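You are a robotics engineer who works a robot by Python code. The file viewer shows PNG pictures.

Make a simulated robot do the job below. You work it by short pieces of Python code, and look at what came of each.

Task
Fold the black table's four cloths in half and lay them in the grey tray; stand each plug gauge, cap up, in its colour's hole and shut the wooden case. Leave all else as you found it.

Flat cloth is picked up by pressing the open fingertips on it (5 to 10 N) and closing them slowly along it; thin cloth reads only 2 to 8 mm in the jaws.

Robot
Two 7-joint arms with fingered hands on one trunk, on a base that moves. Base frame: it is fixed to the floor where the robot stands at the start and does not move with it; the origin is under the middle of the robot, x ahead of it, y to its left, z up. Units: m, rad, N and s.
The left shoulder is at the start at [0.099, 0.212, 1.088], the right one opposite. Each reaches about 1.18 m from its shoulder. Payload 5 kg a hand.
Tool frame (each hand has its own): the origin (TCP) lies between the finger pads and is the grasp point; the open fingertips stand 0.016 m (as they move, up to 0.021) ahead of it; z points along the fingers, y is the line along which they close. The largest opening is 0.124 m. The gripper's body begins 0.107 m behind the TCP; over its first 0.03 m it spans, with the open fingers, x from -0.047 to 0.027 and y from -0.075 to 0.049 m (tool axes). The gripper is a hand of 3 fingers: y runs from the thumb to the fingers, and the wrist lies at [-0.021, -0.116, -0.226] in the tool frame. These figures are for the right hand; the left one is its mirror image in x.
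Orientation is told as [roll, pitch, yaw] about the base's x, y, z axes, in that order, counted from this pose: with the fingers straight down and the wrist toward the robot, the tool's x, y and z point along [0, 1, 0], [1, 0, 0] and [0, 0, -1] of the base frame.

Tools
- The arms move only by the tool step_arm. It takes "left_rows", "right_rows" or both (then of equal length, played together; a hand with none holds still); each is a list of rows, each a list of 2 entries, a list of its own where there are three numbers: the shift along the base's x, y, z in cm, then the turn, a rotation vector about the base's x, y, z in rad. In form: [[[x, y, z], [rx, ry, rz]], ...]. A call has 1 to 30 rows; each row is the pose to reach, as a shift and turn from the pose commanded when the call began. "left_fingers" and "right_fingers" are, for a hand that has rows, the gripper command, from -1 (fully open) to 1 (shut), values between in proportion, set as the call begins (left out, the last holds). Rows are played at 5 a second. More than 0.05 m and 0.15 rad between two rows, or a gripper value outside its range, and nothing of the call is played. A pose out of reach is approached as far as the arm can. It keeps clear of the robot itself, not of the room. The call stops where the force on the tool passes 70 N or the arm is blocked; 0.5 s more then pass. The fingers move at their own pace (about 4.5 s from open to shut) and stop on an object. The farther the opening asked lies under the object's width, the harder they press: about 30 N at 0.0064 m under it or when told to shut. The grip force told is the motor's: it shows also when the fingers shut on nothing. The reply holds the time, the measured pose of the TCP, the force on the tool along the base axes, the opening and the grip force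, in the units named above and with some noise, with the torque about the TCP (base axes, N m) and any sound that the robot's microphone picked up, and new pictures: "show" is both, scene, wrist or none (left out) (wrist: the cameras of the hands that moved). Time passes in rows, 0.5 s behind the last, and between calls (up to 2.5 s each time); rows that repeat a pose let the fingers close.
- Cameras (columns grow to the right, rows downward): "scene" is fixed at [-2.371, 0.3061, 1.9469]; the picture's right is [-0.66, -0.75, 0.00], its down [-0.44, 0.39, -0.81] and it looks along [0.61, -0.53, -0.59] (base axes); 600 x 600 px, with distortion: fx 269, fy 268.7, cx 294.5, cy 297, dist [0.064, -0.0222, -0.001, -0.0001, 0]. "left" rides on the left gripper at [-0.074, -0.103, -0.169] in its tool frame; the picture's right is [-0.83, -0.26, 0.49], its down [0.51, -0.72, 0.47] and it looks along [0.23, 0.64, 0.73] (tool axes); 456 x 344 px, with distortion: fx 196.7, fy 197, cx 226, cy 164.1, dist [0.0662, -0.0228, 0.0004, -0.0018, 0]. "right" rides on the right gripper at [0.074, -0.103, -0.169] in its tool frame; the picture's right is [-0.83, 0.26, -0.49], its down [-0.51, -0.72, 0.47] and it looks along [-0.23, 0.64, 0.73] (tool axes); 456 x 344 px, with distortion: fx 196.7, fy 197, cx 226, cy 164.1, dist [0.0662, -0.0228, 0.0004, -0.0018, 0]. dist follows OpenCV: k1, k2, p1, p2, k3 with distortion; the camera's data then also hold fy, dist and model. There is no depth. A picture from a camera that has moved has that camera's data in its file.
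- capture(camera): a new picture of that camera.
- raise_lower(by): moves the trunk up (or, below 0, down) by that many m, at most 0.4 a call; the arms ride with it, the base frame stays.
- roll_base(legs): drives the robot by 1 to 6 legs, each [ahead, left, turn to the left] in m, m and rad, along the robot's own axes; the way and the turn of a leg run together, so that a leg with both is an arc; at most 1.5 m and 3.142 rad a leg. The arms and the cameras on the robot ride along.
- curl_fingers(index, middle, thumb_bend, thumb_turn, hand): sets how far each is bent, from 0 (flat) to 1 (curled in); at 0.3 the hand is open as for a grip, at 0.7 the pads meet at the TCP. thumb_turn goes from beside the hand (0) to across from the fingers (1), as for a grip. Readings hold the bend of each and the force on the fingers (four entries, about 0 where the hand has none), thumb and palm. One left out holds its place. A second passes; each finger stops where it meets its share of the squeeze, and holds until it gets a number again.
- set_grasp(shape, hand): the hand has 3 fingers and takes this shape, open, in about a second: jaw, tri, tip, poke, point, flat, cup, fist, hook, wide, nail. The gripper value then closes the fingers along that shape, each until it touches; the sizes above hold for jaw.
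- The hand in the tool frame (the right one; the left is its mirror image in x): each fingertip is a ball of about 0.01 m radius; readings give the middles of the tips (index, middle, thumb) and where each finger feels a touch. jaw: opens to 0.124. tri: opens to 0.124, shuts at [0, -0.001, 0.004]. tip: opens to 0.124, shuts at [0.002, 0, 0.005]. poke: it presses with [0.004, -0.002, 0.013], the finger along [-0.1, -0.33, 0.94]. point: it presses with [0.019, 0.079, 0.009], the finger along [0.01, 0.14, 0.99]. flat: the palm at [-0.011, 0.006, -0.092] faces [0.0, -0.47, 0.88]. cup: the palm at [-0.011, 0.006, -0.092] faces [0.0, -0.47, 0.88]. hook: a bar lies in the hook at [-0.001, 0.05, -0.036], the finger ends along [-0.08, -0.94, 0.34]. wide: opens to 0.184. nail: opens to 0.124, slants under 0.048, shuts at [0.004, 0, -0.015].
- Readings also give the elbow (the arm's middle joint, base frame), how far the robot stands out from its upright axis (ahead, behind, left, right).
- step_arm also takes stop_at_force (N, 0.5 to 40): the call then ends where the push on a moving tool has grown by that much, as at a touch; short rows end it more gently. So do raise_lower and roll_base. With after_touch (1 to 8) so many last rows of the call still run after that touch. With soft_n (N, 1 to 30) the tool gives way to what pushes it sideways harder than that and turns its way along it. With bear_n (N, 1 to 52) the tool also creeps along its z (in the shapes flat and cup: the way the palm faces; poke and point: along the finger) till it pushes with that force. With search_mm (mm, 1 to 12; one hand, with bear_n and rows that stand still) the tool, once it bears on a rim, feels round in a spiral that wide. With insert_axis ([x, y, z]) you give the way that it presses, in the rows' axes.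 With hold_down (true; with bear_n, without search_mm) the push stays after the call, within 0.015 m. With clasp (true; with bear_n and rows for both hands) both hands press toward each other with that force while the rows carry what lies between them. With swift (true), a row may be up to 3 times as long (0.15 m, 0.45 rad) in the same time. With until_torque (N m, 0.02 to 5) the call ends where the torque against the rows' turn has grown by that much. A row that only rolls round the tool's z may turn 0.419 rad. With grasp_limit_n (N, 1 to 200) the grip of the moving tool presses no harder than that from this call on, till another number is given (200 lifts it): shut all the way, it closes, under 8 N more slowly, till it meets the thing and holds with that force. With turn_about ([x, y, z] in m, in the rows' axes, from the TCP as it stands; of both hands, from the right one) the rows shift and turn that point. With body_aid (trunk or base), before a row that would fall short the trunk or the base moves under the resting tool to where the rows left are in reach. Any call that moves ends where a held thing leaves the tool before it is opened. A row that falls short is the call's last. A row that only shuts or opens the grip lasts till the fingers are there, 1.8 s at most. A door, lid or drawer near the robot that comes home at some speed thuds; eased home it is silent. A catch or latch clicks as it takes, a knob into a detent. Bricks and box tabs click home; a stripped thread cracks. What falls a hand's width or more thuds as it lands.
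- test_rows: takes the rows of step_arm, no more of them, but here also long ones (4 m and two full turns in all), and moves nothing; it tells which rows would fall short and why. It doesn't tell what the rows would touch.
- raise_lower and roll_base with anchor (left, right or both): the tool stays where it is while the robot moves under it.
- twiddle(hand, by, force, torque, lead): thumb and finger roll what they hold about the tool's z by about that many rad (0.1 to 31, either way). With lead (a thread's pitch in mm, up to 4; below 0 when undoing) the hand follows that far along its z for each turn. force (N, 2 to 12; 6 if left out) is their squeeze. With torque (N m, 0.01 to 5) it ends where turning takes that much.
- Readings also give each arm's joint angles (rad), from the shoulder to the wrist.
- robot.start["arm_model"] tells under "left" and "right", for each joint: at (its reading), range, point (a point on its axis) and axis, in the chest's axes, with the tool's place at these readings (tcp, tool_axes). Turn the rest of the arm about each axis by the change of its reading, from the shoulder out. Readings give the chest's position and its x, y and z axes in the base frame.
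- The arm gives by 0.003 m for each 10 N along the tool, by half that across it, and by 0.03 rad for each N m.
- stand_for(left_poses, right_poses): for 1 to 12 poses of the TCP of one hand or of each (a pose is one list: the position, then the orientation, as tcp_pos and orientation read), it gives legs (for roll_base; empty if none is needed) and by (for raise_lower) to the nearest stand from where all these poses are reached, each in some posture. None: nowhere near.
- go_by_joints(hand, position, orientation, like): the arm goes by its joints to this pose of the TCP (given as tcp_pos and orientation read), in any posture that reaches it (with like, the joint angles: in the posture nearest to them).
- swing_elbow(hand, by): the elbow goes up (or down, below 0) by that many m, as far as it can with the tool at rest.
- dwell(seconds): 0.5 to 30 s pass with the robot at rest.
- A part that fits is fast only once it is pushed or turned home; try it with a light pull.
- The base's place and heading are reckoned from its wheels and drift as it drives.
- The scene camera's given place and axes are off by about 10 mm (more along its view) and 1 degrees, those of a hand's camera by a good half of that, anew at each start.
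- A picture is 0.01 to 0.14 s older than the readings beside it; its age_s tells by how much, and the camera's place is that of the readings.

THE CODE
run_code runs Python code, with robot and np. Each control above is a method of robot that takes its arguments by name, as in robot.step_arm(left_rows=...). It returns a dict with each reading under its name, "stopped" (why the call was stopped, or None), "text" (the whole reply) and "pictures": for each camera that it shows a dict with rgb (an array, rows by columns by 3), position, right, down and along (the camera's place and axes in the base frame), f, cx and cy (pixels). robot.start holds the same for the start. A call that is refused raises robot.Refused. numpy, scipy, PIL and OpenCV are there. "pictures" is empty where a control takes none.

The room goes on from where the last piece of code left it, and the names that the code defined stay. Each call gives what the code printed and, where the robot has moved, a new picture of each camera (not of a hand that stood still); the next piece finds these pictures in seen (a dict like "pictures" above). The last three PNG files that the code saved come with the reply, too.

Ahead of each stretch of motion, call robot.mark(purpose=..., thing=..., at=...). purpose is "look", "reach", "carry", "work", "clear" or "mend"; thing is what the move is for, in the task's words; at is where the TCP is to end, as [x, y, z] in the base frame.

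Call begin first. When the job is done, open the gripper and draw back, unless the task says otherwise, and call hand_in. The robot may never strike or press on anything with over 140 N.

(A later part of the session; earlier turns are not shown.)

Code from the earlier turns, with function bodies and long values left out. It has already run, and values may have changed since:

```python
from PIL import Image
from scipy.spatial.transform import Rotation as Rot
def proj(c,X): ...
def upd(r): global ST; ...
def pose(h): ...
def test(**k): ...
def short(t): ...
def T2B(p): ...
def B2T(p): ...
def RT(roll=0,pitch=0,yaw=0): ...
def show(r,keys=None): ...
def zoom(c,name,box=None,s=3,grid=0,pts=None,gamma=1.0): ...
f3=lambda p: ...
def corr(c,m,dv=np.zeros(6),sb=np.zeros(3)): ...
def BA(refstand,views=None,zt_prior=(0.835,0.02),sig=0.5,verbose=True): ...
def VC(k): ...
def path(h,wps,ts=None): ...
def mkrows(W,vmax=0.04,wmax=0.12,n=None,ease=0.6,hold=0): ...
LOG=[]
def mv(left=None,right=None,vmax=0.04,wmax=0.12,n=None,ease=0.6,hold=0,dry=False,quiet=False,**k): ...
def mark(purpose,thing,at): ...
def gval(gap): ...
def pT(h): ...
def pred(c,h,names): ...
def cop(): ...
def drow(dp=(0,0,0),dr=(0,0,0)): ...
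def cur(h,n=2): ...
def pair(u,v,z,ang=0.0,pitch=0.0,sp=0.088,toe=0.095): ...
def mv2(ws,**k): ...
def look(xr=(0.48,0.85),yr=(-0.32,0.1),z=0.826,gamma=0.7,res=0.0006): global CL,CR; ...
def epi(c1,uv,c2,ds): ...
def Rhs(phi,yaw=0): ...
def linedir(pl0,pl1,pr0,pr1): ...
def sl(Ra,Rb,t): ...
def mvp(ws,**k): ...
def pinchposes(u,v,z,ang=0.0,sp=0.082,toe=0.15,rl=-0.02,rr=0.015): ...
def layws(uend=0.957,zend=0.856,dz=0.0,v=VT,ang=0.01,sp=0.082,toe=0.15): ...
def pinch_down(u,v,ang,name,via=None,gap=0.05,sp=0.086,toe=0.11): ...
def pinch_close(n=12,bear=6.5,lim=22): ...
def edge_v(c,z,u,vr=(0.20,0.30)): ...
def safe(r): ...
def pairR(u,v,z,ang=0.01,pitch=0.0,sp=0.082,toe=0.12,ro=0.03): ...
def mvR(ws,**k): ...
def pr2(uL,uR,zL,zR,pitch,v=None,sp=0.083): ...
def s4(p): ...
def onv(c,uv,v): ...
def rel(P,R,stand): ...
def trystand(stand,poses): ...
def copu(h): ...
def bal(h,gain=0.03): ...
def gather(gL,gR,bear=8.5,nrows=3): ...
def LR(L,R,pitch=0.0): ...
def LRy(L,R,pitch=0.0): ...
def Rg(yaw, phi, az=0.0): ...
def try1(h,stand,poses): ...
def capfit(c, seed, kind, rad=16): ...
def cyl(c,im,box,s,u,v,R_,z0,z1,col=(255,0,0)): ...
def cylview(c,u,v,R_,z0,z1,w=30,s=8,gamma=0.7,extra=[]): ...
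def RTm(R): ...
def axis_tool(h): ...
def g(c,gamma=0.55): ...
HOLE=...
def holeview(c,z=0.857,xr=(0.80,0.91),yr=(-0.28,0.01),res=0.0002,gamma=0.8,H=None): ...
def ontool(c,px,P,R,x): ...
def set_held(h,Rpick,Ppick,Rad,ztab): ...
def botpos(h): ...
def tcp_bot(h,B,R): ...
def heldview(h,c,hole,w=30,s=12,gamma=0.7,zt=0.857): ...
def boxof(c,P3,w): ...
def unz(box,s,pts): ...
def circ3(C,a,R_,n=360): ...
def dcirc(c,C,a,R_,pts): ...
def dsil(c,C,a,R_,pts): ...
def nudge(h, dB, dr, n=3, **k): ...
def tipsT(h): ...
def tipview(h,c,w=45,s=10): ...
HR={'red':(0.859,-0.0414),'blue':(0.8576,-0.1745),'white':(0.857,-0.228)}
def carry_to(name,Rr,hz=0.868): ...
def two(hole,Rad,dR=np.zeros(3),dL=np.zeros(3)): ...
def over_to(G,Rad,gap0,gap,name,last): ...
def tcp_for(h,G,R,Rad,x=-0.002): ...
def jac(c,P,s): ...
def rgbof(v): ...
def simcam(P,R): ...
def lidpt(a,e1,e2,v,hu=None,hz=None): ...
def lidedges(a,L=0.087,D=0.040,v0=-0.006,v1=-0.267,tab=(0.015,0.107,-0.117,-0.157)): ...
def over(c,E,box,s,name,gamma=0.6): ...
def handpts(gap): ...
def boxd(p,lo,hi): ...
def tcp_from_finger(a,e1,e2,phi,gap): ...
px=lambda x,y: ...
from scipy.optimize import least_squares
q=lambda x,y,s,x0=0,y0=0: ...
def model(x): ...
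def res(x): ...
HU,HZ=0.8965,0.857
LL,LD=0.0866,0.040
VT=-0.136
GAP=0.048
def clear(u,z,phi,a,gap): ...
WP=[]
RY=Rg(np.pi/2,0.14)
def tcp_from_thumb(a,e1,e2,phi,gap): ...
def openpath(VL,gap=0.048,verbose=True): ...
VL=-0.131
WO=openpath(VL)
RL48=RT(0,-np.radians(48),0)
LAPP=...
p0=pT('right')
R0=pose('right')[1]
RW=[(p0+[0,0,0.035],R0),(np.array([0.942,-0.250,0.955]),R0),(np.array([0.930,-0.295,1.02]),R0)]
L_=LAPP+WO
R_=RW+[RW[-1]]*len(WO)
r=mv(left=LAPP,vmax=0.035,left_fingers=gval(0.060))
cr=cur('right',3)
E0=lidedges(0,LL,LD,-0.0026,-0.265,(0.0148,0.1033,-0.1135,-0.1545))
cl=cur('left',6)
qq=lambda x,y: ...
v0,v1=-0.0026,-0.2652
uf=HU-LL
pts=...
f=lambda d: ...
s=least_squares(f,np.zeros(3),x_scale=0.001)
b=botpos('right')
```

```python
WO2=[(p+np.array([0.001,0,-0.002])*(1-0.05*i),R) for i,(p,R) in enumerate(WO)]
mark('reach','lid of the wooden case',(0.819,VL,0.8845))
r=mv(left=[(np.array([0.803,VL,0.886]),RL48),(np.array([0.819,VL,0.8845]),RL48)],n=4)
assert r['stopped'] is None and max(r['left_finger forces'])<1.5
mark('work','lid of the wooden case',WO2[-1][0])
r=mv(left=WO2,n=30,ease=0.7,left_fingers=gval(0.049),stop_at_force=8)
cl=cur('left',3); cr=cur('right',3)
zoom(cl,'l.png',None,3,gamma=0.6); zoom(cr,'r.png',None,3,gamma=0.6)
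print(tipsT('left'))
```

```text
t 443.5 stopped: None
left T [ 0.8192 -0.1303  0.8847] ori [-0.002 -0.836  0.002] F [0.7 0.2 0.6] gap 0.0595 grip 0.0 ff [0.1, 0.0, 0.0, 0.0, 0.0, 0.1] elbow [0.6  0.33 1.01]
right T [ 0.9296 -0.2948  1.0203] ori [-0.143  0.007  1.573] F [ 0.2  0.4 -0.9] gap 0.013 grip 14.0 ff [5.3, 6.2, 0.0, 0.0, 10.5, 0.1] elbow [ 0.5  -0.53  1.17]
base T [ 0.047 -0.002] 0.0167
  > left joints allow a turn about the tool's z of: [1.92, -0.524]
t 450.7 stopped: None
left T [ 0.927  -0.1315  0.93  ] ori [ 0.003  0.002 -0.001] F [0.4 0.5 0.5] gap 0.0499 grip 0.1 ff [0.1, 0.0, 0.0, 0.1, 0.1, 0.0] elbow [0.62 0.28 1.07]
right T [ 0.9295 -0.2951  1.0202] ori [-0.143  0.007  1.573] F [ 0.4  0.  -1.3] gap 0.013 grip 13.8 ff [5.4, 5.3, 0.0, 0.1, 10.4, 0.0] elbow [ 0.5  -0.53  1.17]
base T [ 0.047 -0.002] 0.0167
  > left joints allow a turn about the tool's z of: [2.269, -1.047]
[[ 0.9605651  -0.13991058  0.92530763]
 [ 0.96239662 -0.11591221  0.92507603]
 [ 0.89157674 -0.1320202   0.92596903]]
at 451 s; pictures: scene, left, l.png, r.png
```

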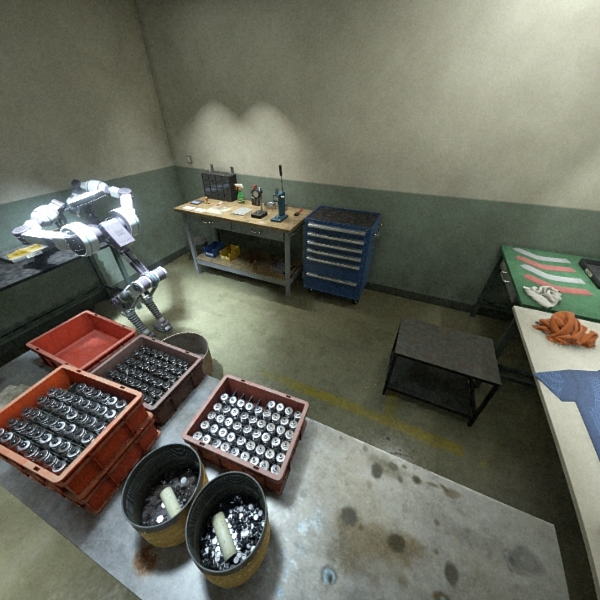

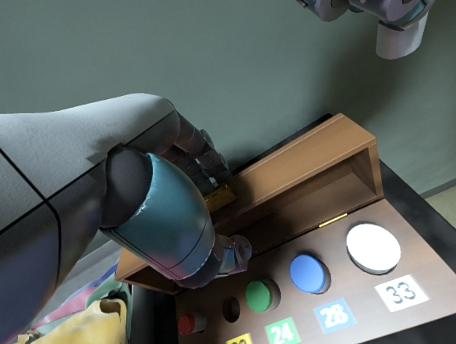

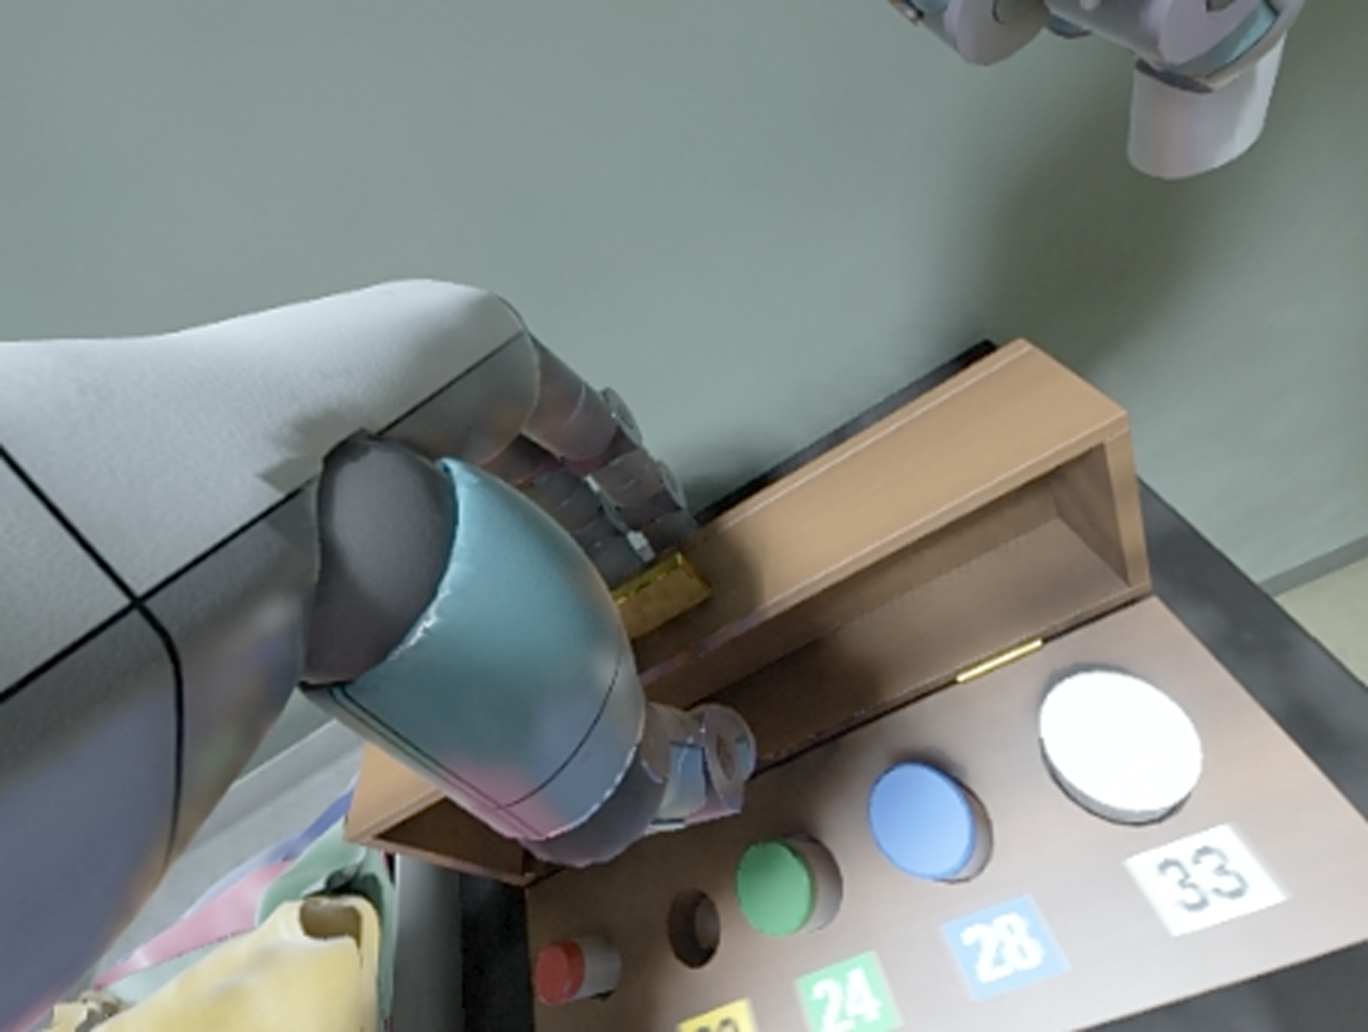

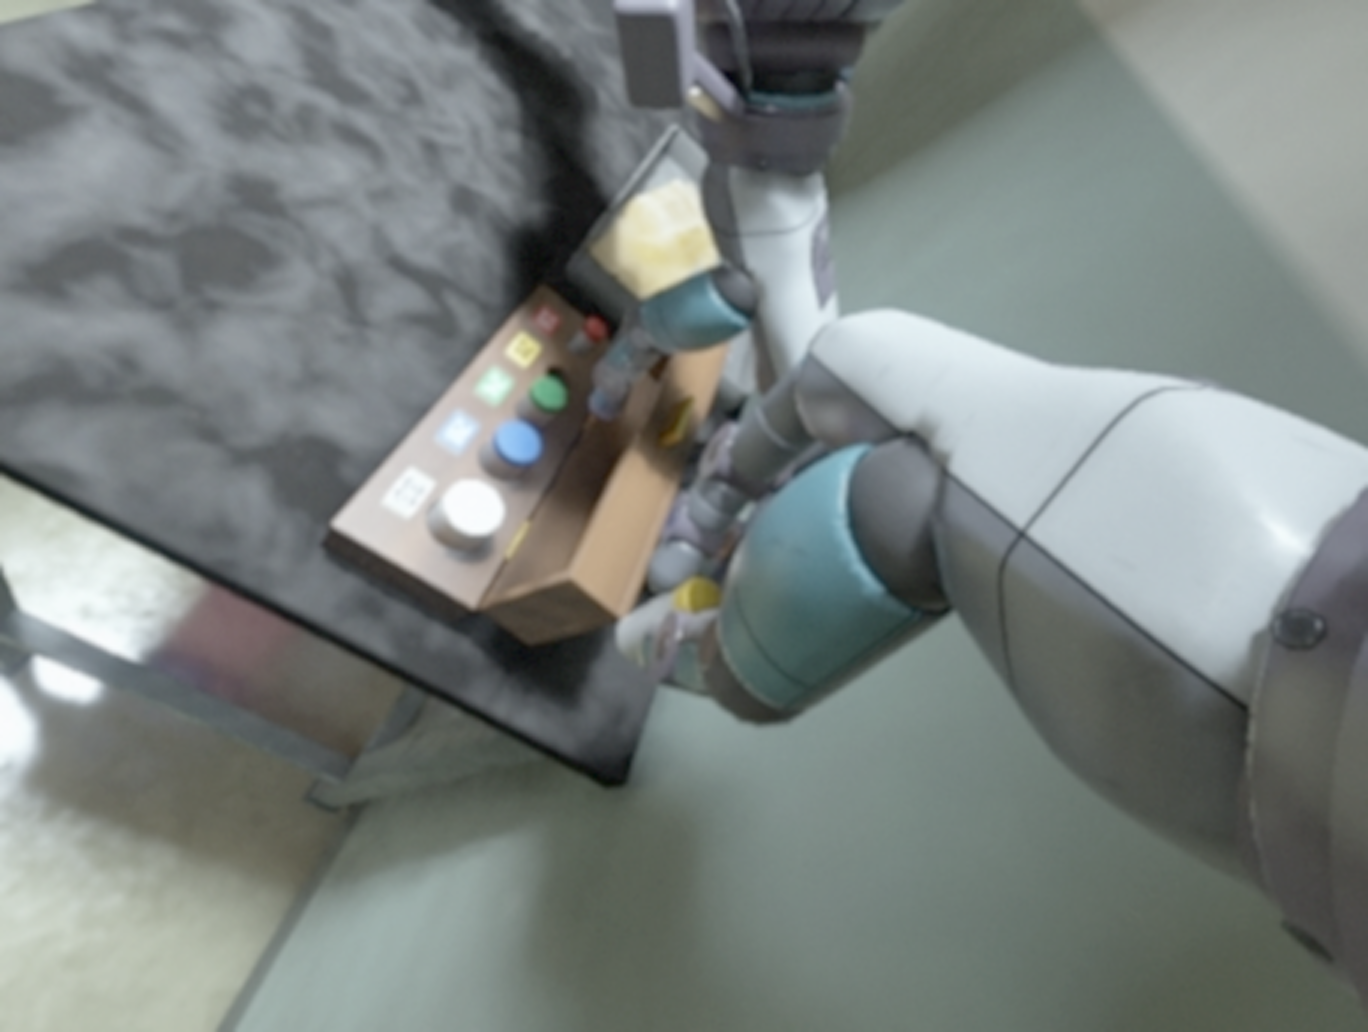

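```python
wl=[(np.array([0.928,VL,0.955]),RT(0,0,0)),(np.array([0.923,-0.122,0.990]),RT(0,0,-0.02)),(np.array([0.86,-0.02,0.995]),RT(0,0,-0.22)),(np.array([0.74,0.16,0.96]),RT(0,0,-0.6))]
mark('clear','lid of the wooden case',wl[-1][0])
r=mv(left=wl,vmax=0.035,left_fingers=gval(0.064),quiet=True); print(r['stopped'],pT('left'),[l for l in r['text'].split('\n') if 'heard' in l])
HR['yellow']=(0.8622,-0.078)
Rr=pose('right')[1]; P=tcp_bot('right',(0.8622,-0.078,0.868),RY); print(P)
wr=[(np.array([0.885,-0.235,1.015]),RY),(np.array([0.860,-0.125,0.985]),RY),(np.array([P[0],P[1]-0.002,0.945]),RY),(P,RY)]
mark('carry','yellow plug gauge',P-np.array([0,0,0.030]))
r=mv(right=wr,vmax=0.03); print(r.get('right_touch'))
cl=cur('left',6); cr=cur('right',6); b=botpos('right'); print(b)
A=cylview(cr,b[0],b[1],0.010,b[2],b[2]+0.05,w=30,s=11,extra=[(0.8622,-0.078,0.010,0.857,0.857)])
B=cylview(cl,b[0],b[1],0.010,b[2],b[2]+0.05,w=30,s=11,extra=[(0.8622,-0.078,0.010,0.857,0.857)])
Image.fromarray(np.hstack([A,B])).save('a.png')
zoom(cl,'l.png',(190,0,370,155),6,gamma=0.6)
```

```text
None [0.74003882 0.15948895 0.9593    ] []
[ 0.85764947 -0.08018887  0.90989954]
t 458.1 stopped: None
left T [0.7399 0.1595 0.9595] ori [-0.002 -0.005 -0.598] F [0.2 0.2 0.1] gap 0.0611 grip 0.1 ff [0.1, 0.0, 0.0, 0.1, 0.1, 0.0] elbow [0.43 0.6  1.05]
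right T [ 0.858  -0.08    0.9104] ori [-0.14  -0.004  1.571] F [ 0.   0.  -1.2] gap 0.0138 grip 15.0 ff [6.4, 6.4, 0.0, 0.1, 11.2, 0.0] elbow [ 0.53 -0.5   1.15]
base T [ 0.047 -0.002] 0.0167
  > right joints allow a turn about the tool's z of: [3.491, -2.443]
[[0.004, 0.0083, 0.0033], [-0.0094, 0.0089, 0.0031], [-0.0005, -0.008, 0.0032]]
[ 0.86253053 -0.07763671  0.86850955]
at 458 s; pictures: scene, right, left, a.png, l.png
```

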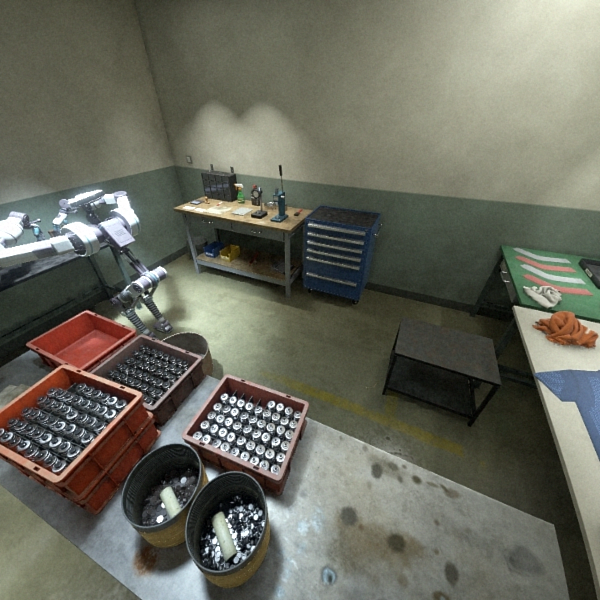

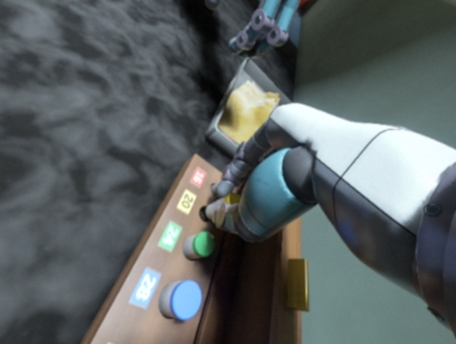

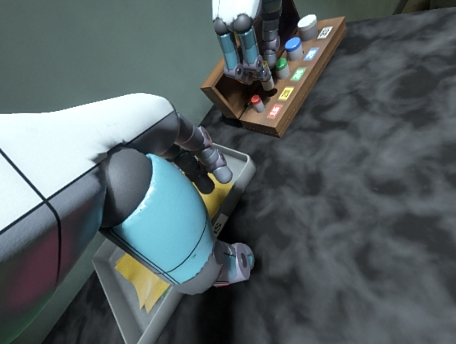

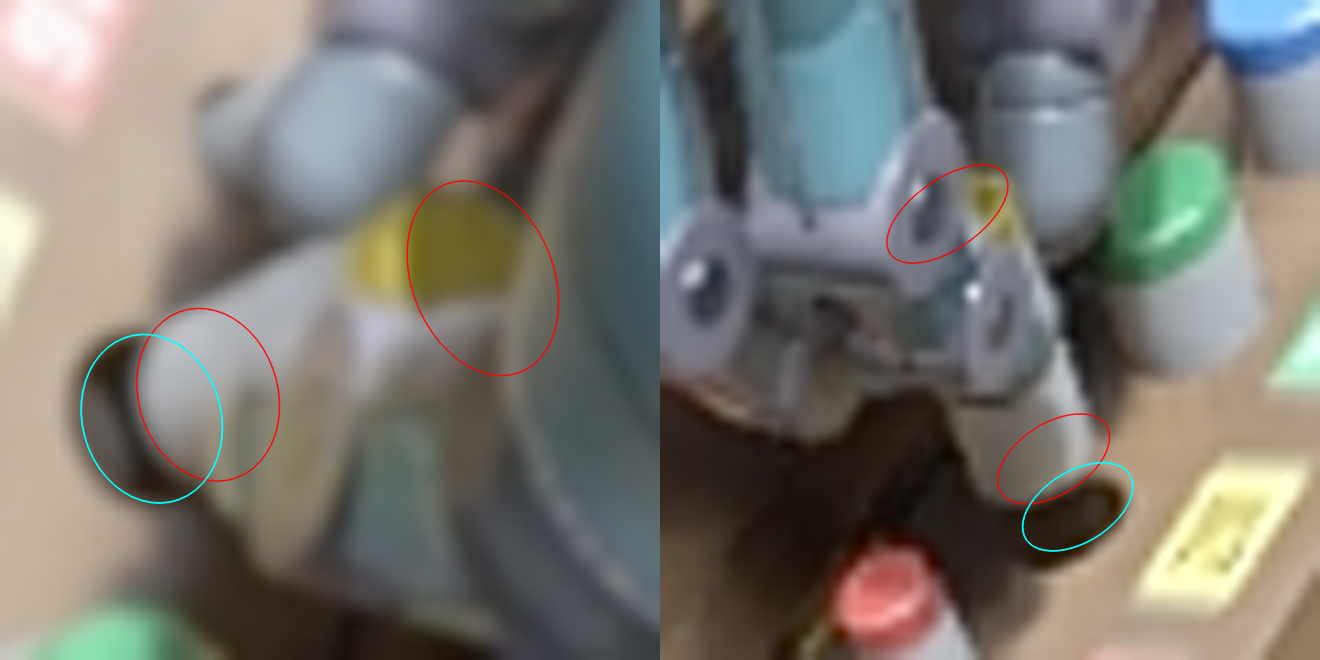

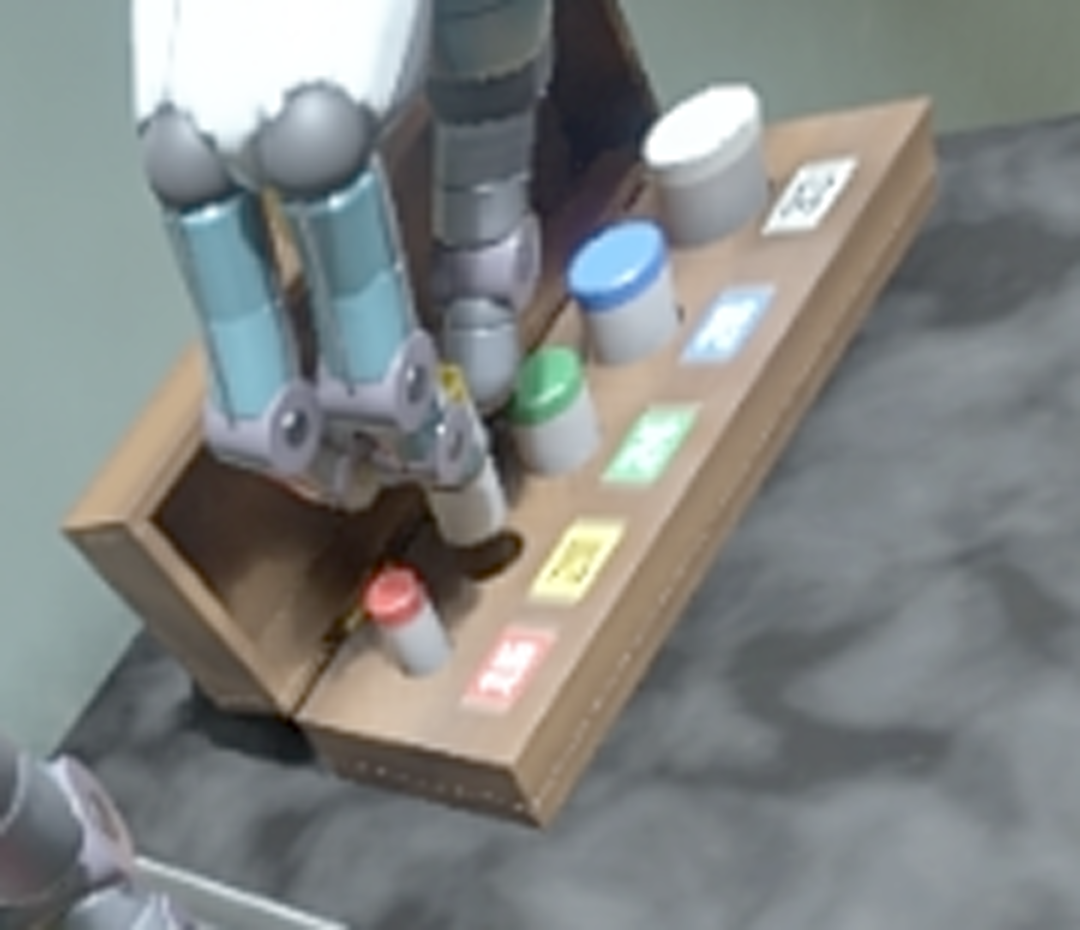

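```python
mark('carry','yellow plug gauge',pT('right')+np.array([-0.0013,0,-0.025]))
d=np.array([-0.0014,0.0,0])
rows=[drow(d*0.8+[0,0,-0.004]),drow(d+[0,0,-0.008]),drow(d+[0,0,-0.0115]),drow(d+[0,0,-0.015]),drow(d+[0,0,-0.019]),drow(d+[0,0,-0.023])]
r=robot.step_arm(right_rows=rows,stop_at_force=3); LOG.append(r); show(r); print(r.get('right_touch'),r['right_moment'])
cl=cur('left',5); cr=cur('right',5); b=botpos('right'); print(b,tipsT('right'))
A=cylview(cr,b[0],b[1],0.010,b[2],b[2]+0.05,w=36,s=9,extra=[(0.8614,-0.078,0.0108,0.857,0.857)])
B=cylview(cl,b[0],b[1],0.010,b[2],b[2]+0.05,w=36,s=9)
Image.fromarray(np.hstack([A,B])).save('a.png')
```

```text
t 459.7 stopped: None
left T [0.7401 0.1596 0.9593] ori [-0.002 -0.005 -0.598] F [0.4 0.1 0.5] gap 0.0611 grip 0.0 ff [0.0, 0.0, 0.0, 0.0, 0.0, 0.0] elbow [0.43 0.6  1.05]
right T [ 0.8565 -0.0796  0.8871] ori [-0.14  -0.004  1.571] F [ 0.4  0.1 -1.1] gap 0.013 grip 13.3 ff [7.2, 6.7, 0.1, 0.0, 11.1, 0.0] elbow [ 0.53 -0.5   1.14]
base T [ 0.047 -0.002] 0.0167
  > right joints allow a turn about the tool's z of: [3.491, -2.443]
[[0.0024, 0.0078, 0.0054], [-0.0103, 0.0086, 0.003], [-0.001, -0.0084, 0.0029]] [-0.02, 0.06, 0.04]
[ 0.86104428 -0.07727467  0.84520955] [[ 0.84949709 -0.06640479  0.88091529]
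 [ 0.87322452 -0.06573092  0.88668546]
 [ 0.85579285 -0.09581861  0.88410912]]
at 460 s; pictures: scene, right, a.png
```

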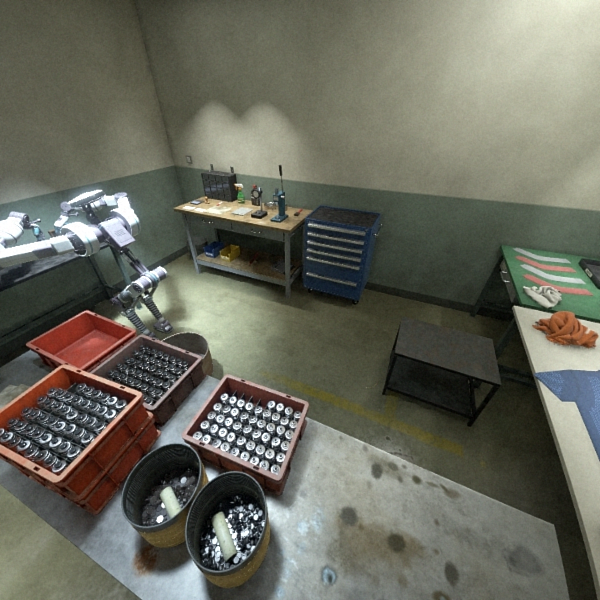

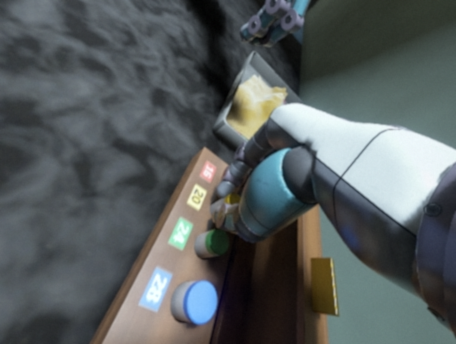

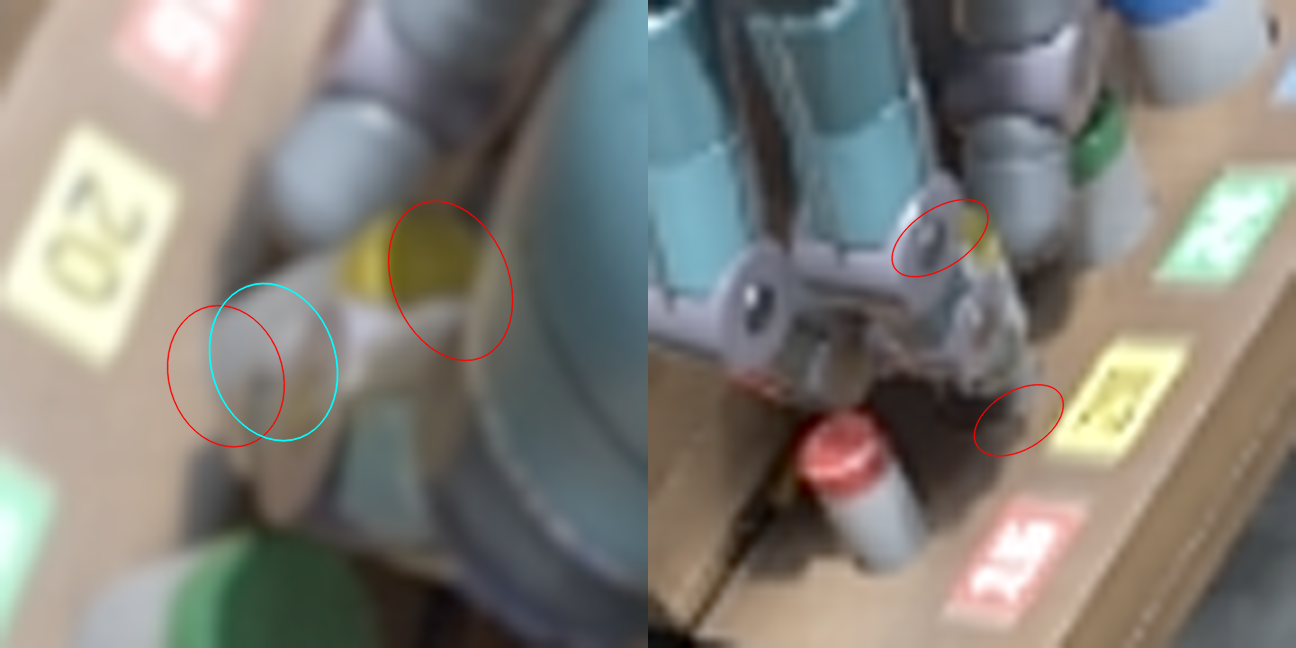

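```python
mark('clear','yellow plug gauge',pT('right')+np.array([0,0.001,0.05]))
r=robot.step_arm(right_rows=[drow((0,0.0003,-0.001)),drow((0,0.001,-0.001)),drow((0,0.0013,-0.001))],right_fingers=gval(0.022)); LOG.append(r); show(r); print(r.get('right_touch'))
cl=cur('left',5); cr=cur('right',5)
A=cylview(cr,0.8614,-0.078,0.0108,0.857,0.884,w=36,s=9)
B=cylview(cl,0.8625,-0.0755,0.0108,0.857,0.884,w=36,s=9)
Image.fromarray(np.hstack([A,B])).save('a.png'); print(tipsT('right'))
```

```text
t 460.8 stopped: None
left T [0.74   0.1596 0.9594] ori [-0.002 -0.005 -0.597] F [0.9 0.2 0.4] gap 0.0611 grip 0.1 ff [0.1, 0.0, 0.0, 0.1, 0.0, 0.0] elbow [0.43 0.6  1.05]
right T [ 0.8562 -0.0787  0.8865] ori [-0.14  -0.004  1.571] F [-0.   0.2  0.4] gap 0.0224 grip 0.1 ff [0.0, 0.0, 0.0, 0.0, 0.6, 0.0] elbow [ 0.53 -0.5   1.14]
base T [ 0.047 -0.002] 0.0167
  > right joints allow a turn about the tool's z of: [3.491, -2.443]
[None, None, [-0.0018, -0.0309, 0.004]]
[[ 0.84941571 -0.0603788   0.88138172]
 [ 0.87243468 -0.05980201  0.88644573]
 [ 0.85714975 -0.09878627  0.88292462]]
at 461 s; pictures: scene, right, a.png
```

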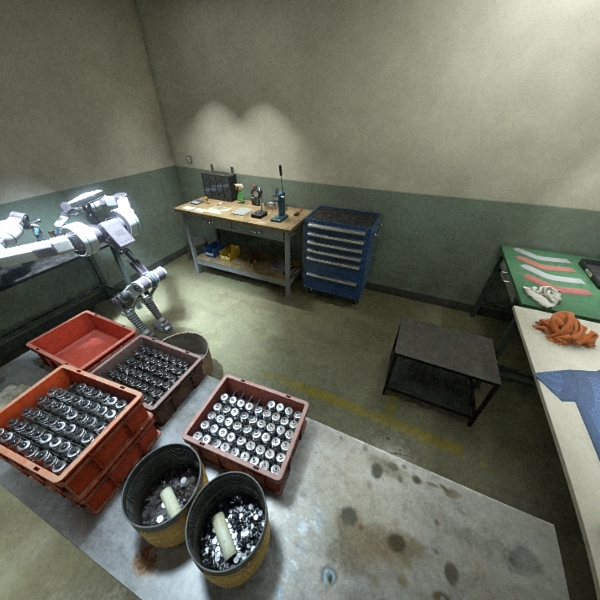

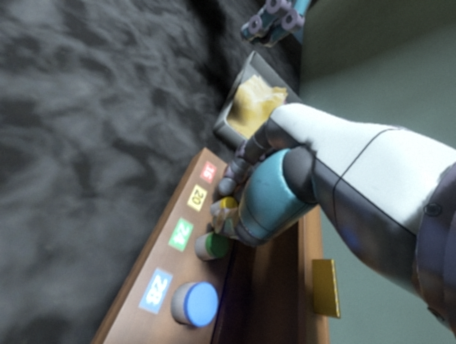

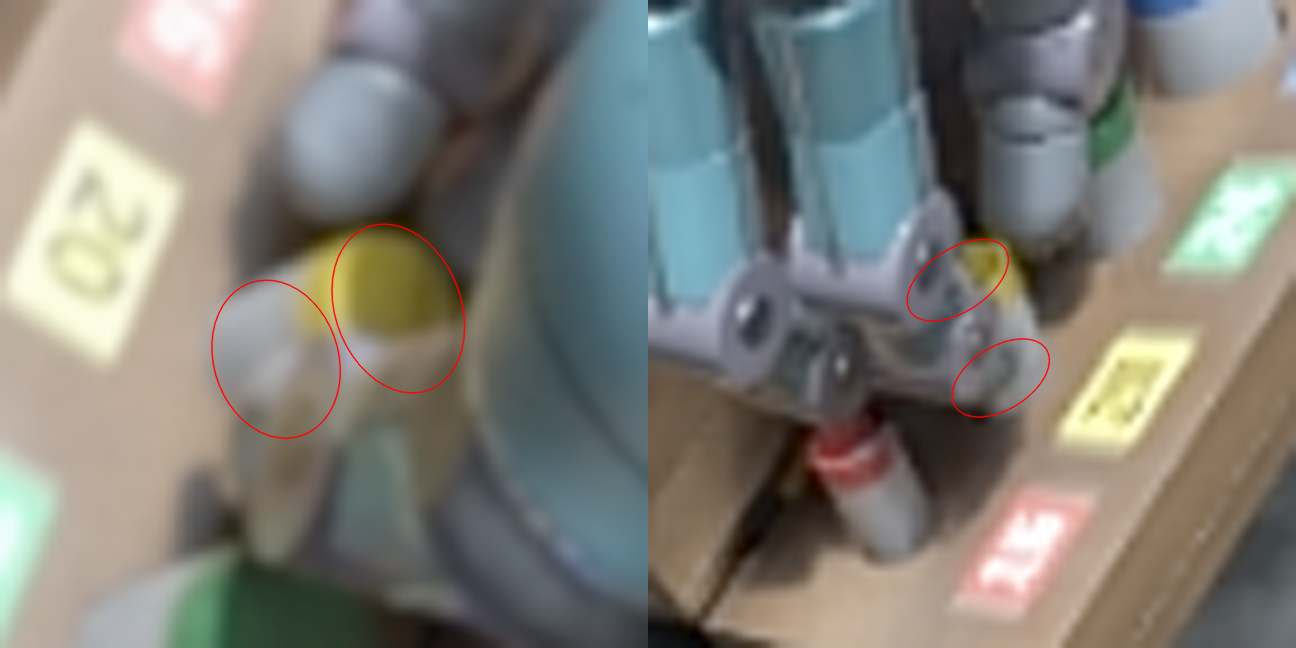

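```python
p0=pT('right')
mark('clear','yellow plug gauge',p0+np.array([0,0.001,0.04]))
r=robot.step_arm(right_rows=[drow((0,0.0005,0.006)),drow((-0.001,0.001,0.02)),drow((-0.001,0.001,0.04))]); LOG.append(r); upd(r); print(r['stopped'],pT('right'))
APP=[(np.array([0.860,-0.088,0.975]),Rg(1.40,0.12)),(np.array([0.895,-0.115,0.998]),Rg(0.78,0.05)),(np.array([0.926,-0.134,0.985]),Rg(0.17,0.0)),(np.array([0.9285,VT,0.931]),RT(0,0,0))]
a=mkrows({'right':[(T2B(p),R) for p,R in APP]},0.04,0.12,21,0.5,0)['right_rows']
pb,Rb=pose('right'); al=np.radians(99.3); worst=[]
for sh,rv in a:
    p=B2T(pb+np.array(sh)/100); R=RTm(Rot.from_rotvec(rv).as_matrix()@Rb)
    t=np.array([[0.009,0.042,0.005],[-0.016,0.042,0.005],[0,-0.042,0.003],[-0.018,0.058,-0.038]])@R.T+p
    d=t[:,[0,2]]-[HU,HZ]; e=np.stack([d@[-np.cos(al),np.sin(al)],d@[np.sin(al),np.cos(al)]],1)
    worst.append(min((boxd(e,(0,0),(LL,LD))-0.01).min(),(boxd(e,(LL,0.015),(0.104,0.019))-0.01).min()))
print(np.round(np.array(worst)*1e3,1)); assert min(worst)>0.007
mark('reach','lid of the wooden case',APP[-1][0])
r=mv(right=APP,n=21,ease=0.5,right_fingers=gval(0.064))
cl=cur('left',5); cr=cur('right',4)
im=zoom(cl,None,(215,0,355,145),7,gamma=0.6); im=np.ascontiguousarray(im)
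for k,(u,v,R_) in HOLE.items(): cyl(cl,im,(215,0,355,145),7,u+0.001,v,R_+0.001,0.884,0.884)
Image.fromarray(im).save('a.png'); over(cr,lidedges(al,LL,LD,-0.0026,-0.265,(0.0148,0.1033,-0.1135,-0.1545)),(0,100,340,344),4,'b.png')
```

```text
None [ 0.85434225 -0.07785505  0.926     ]
[25.6 26.  30.3 31.1 31.6 29.1 27.5 26.9 27.2 28.1 27.3 26.4 26.6 27.3
 28.6 29.9 30.8 30.9 23.2 11.  11.3]
t 467.2 stopped: None
left T [0.7404 0.1595 0.9592] ori [-0.002 -0.005 -0.598] F [0.8 0.7 0.3] gap 0.0611 grip 0.0 ff [0.0, 0.0, 0.0, 0.0, 0.1, 0.0] elbow [0.43 0.6  1.05]
right T [ 0.9286 -0.1349  0.9306] ori [ 0.005  0.007 -0.002] F [ 0.   0.3 -0.1] gap 0.0621 grip 0.1 ff [0.0, 0.0, 0.1, 0.0, 0.1, 0.0] elbow [ 0.52 -0.48  1.23]
base T [ 0.047 -0.002] 0.0167
  > right joints allow a turn about the tool's z of: [2.618, -3.316]
at 467 s; pictures: scene, right, a.png, b.png
```

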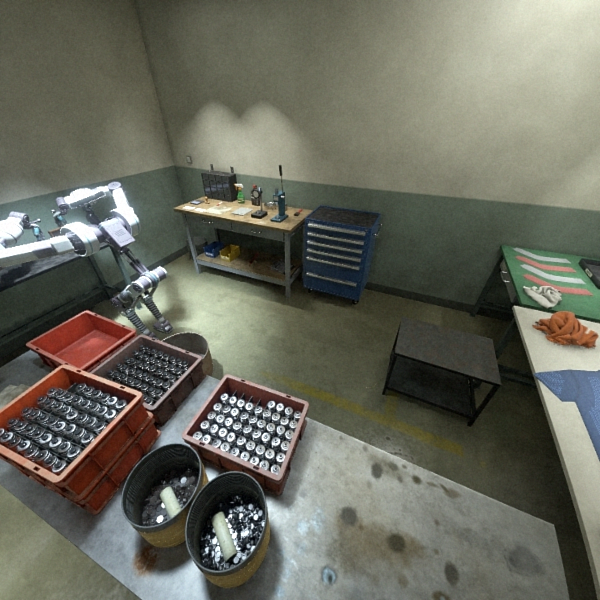

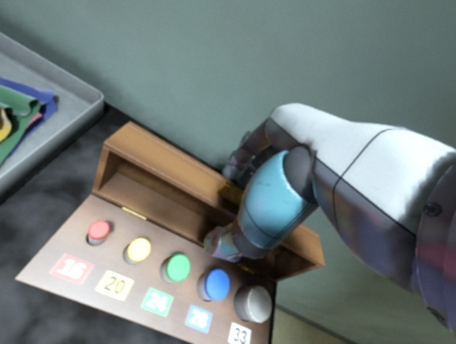

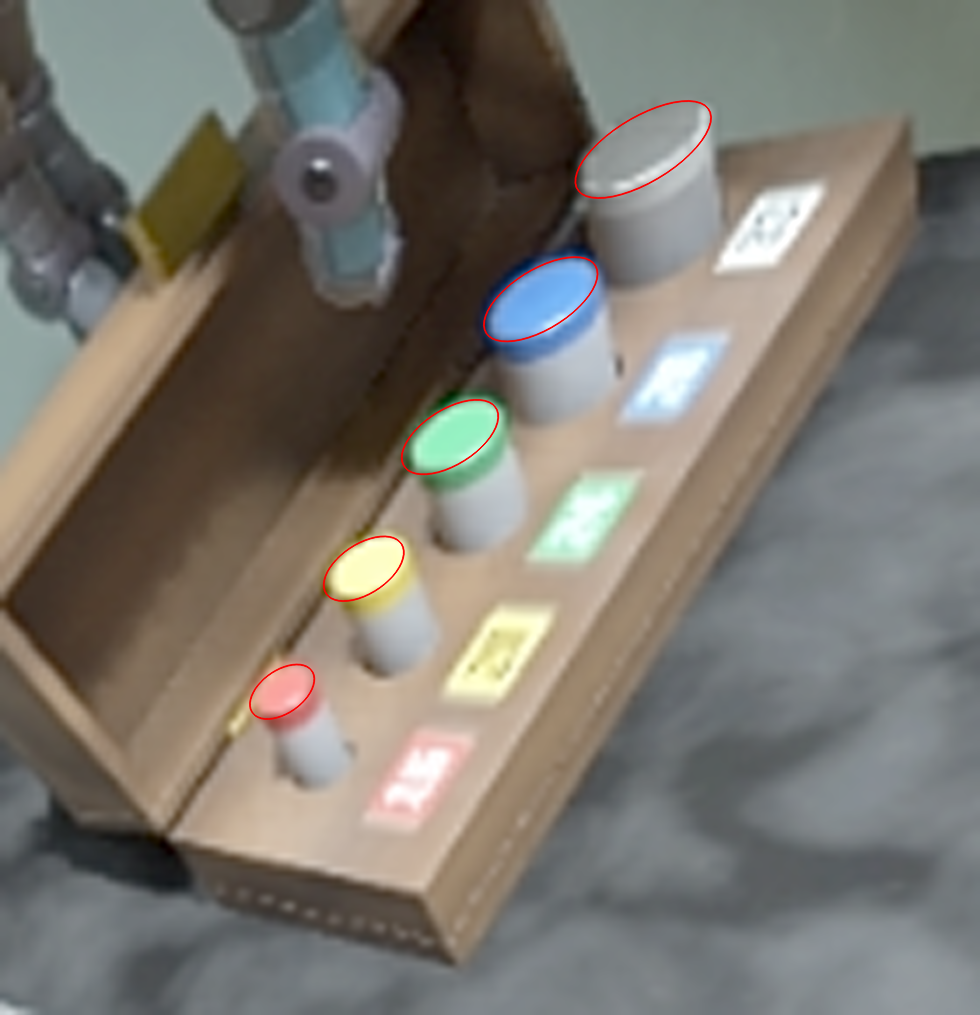

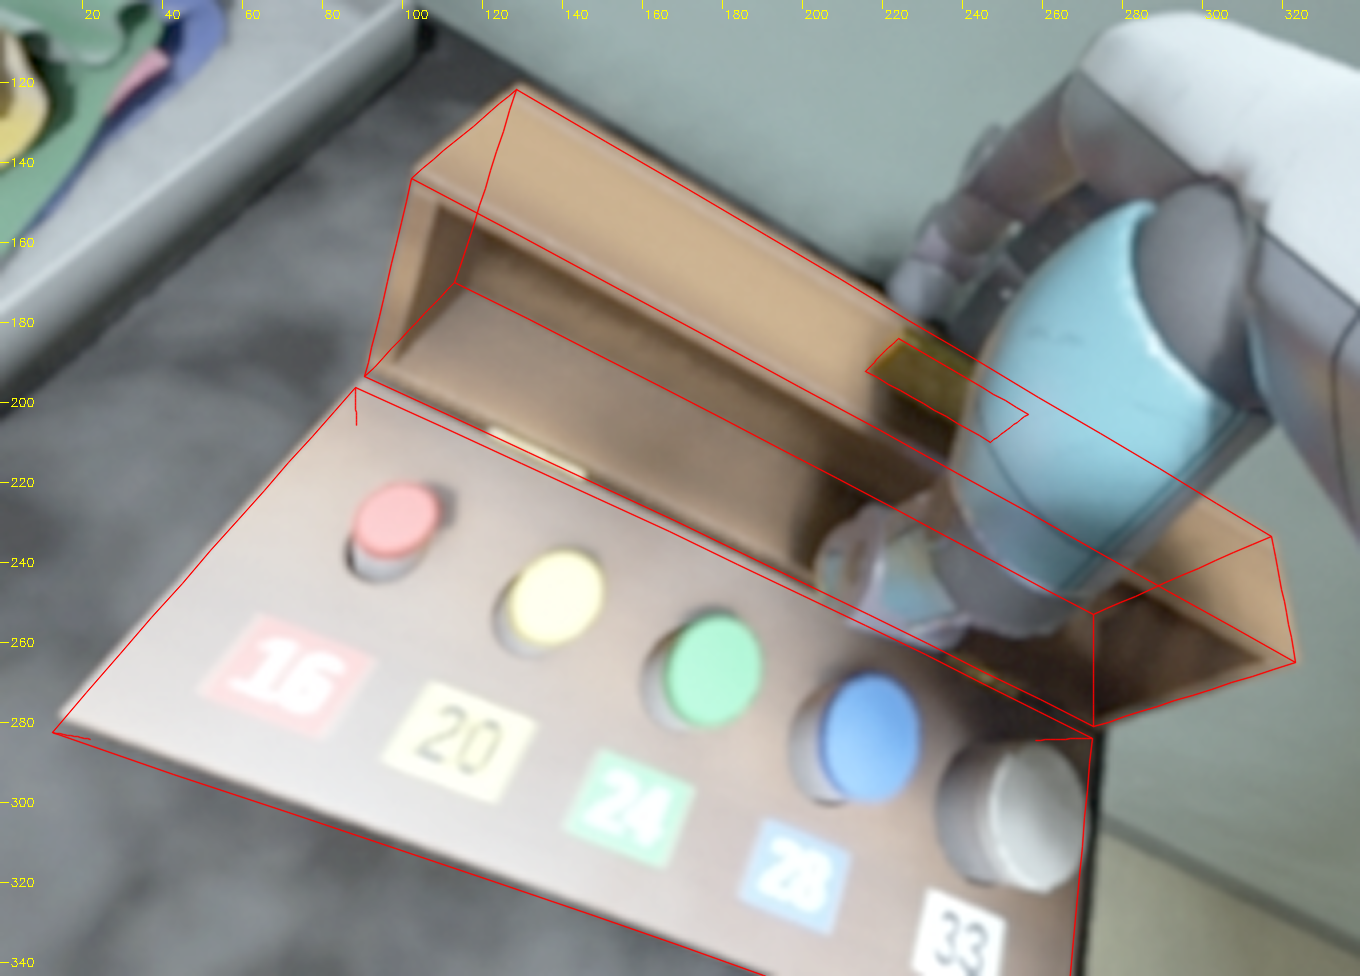

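```python
WC=WP+[(WP[-1][0]+np.array([-0.001,0,-0.005]),WP[-1][1])]
F_,ts=path('right',[(T2B(p),R) for p,R in WC])
s10=ts[9]; s3=ts[10]; print(np.round(ts,3))
sa=np.interp(np.linspace(0,1,18)[1:],[0,0.12,0.88,1],[0,0.08*s10,0.92*s10,s10])
sb=s10+(1-s10)*np.cumsum([2.6,2.0,1.5,1.1,0.9,0.8,0.7,0.7,0.7,0.8,0.9,1.0,1.0])/14.7
Y=F_(np.r_[sa,sb]); rows=[[(y[:3]*100).tolist(),y[3:].tolist()] for y in Y]
print(len(rows),np.round(np.linalg.norm(np.diff(Y[:,:3],axis=0),axis=1)*1e3,1),np.round(np.linalg.norm(np.diff(Y[:,3:],axis=0),axis=1),3))
t=robot.test_rows(right_rows=rows)['text']; print(short(t)); assert 'every row is in reach' in t
mark('work','lid of the wooden case',WC[-1][0])
r=robot.step_arm(right_rows=rows,right_fingers=gval(GAP),stop_at_force=7); LOG.append(r); show(r); print(r.get('right_touch'))
cl=cur('left',4); cr=cur('right',3)
zoom(cl,'a.png',(190,0,370,155),6,gamma=0.6); zoom(cr,'r.png',None,3,gamma=0.6)
```

```text
[0.    0.036 0.082 0.127 0.165 0.201 0.269 0.405 0.644 0.815 0.934 0.985
 1.   ]
30 [11.  17.6 17.7 15.1  7.5  5.4  4.5  4.7  4.8  4.7  4.7  4.6  4.6  4.6
  2.8  2.8  2.9  2.2  1.7  1.2  1.   0.9  0.8  0.7  0.6  0.7  1.   1.8
  4.6] [0.    0.    0.01  0.045 0.056 0.054 0.054 0.054 0.054 0.054 0.054 0.054
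 0.054 0.053 0.033 0.033 0.034 0.026 0.019 0.014 0.012 0.01  0.009 0.011
 0.012 0.013 0.011 0.004 0.   ]
every row is in reach
t 475.6 stopped: None
left T [0.7399 0.1596 0.9596] ori [-0.002 -0.005 -0.598] F [0.4 0.1 0.1] gap 0.0611 grip 0.0 ff [0.0, 0.1, 0.1, 0.0, 0.0, 0.0] elbow [0.43 0.6  1.05]
right T [ 0.8151 -0.1364  0.8847] ori [-0.002 -0.845 -0.   ] F [2.6 0.1 3.5] gap 0.0477 grip 0.1 ff [0.7, 1.3, 0.0, 0.0, 0.0, 0.1] elbow [ 0.48 -0.56  1.11]
base T [ 0.047 -0.002] 0.0167
  > right joints allow a turn about the tool's z of: [1.222, -1.396]
  > heard: thud
[[0.0089, 0.0279, 0.0107], [-0.0196, 0.0316, 0.015], None]
at 476 s; pictures: scene, right, a.png, r.png
```

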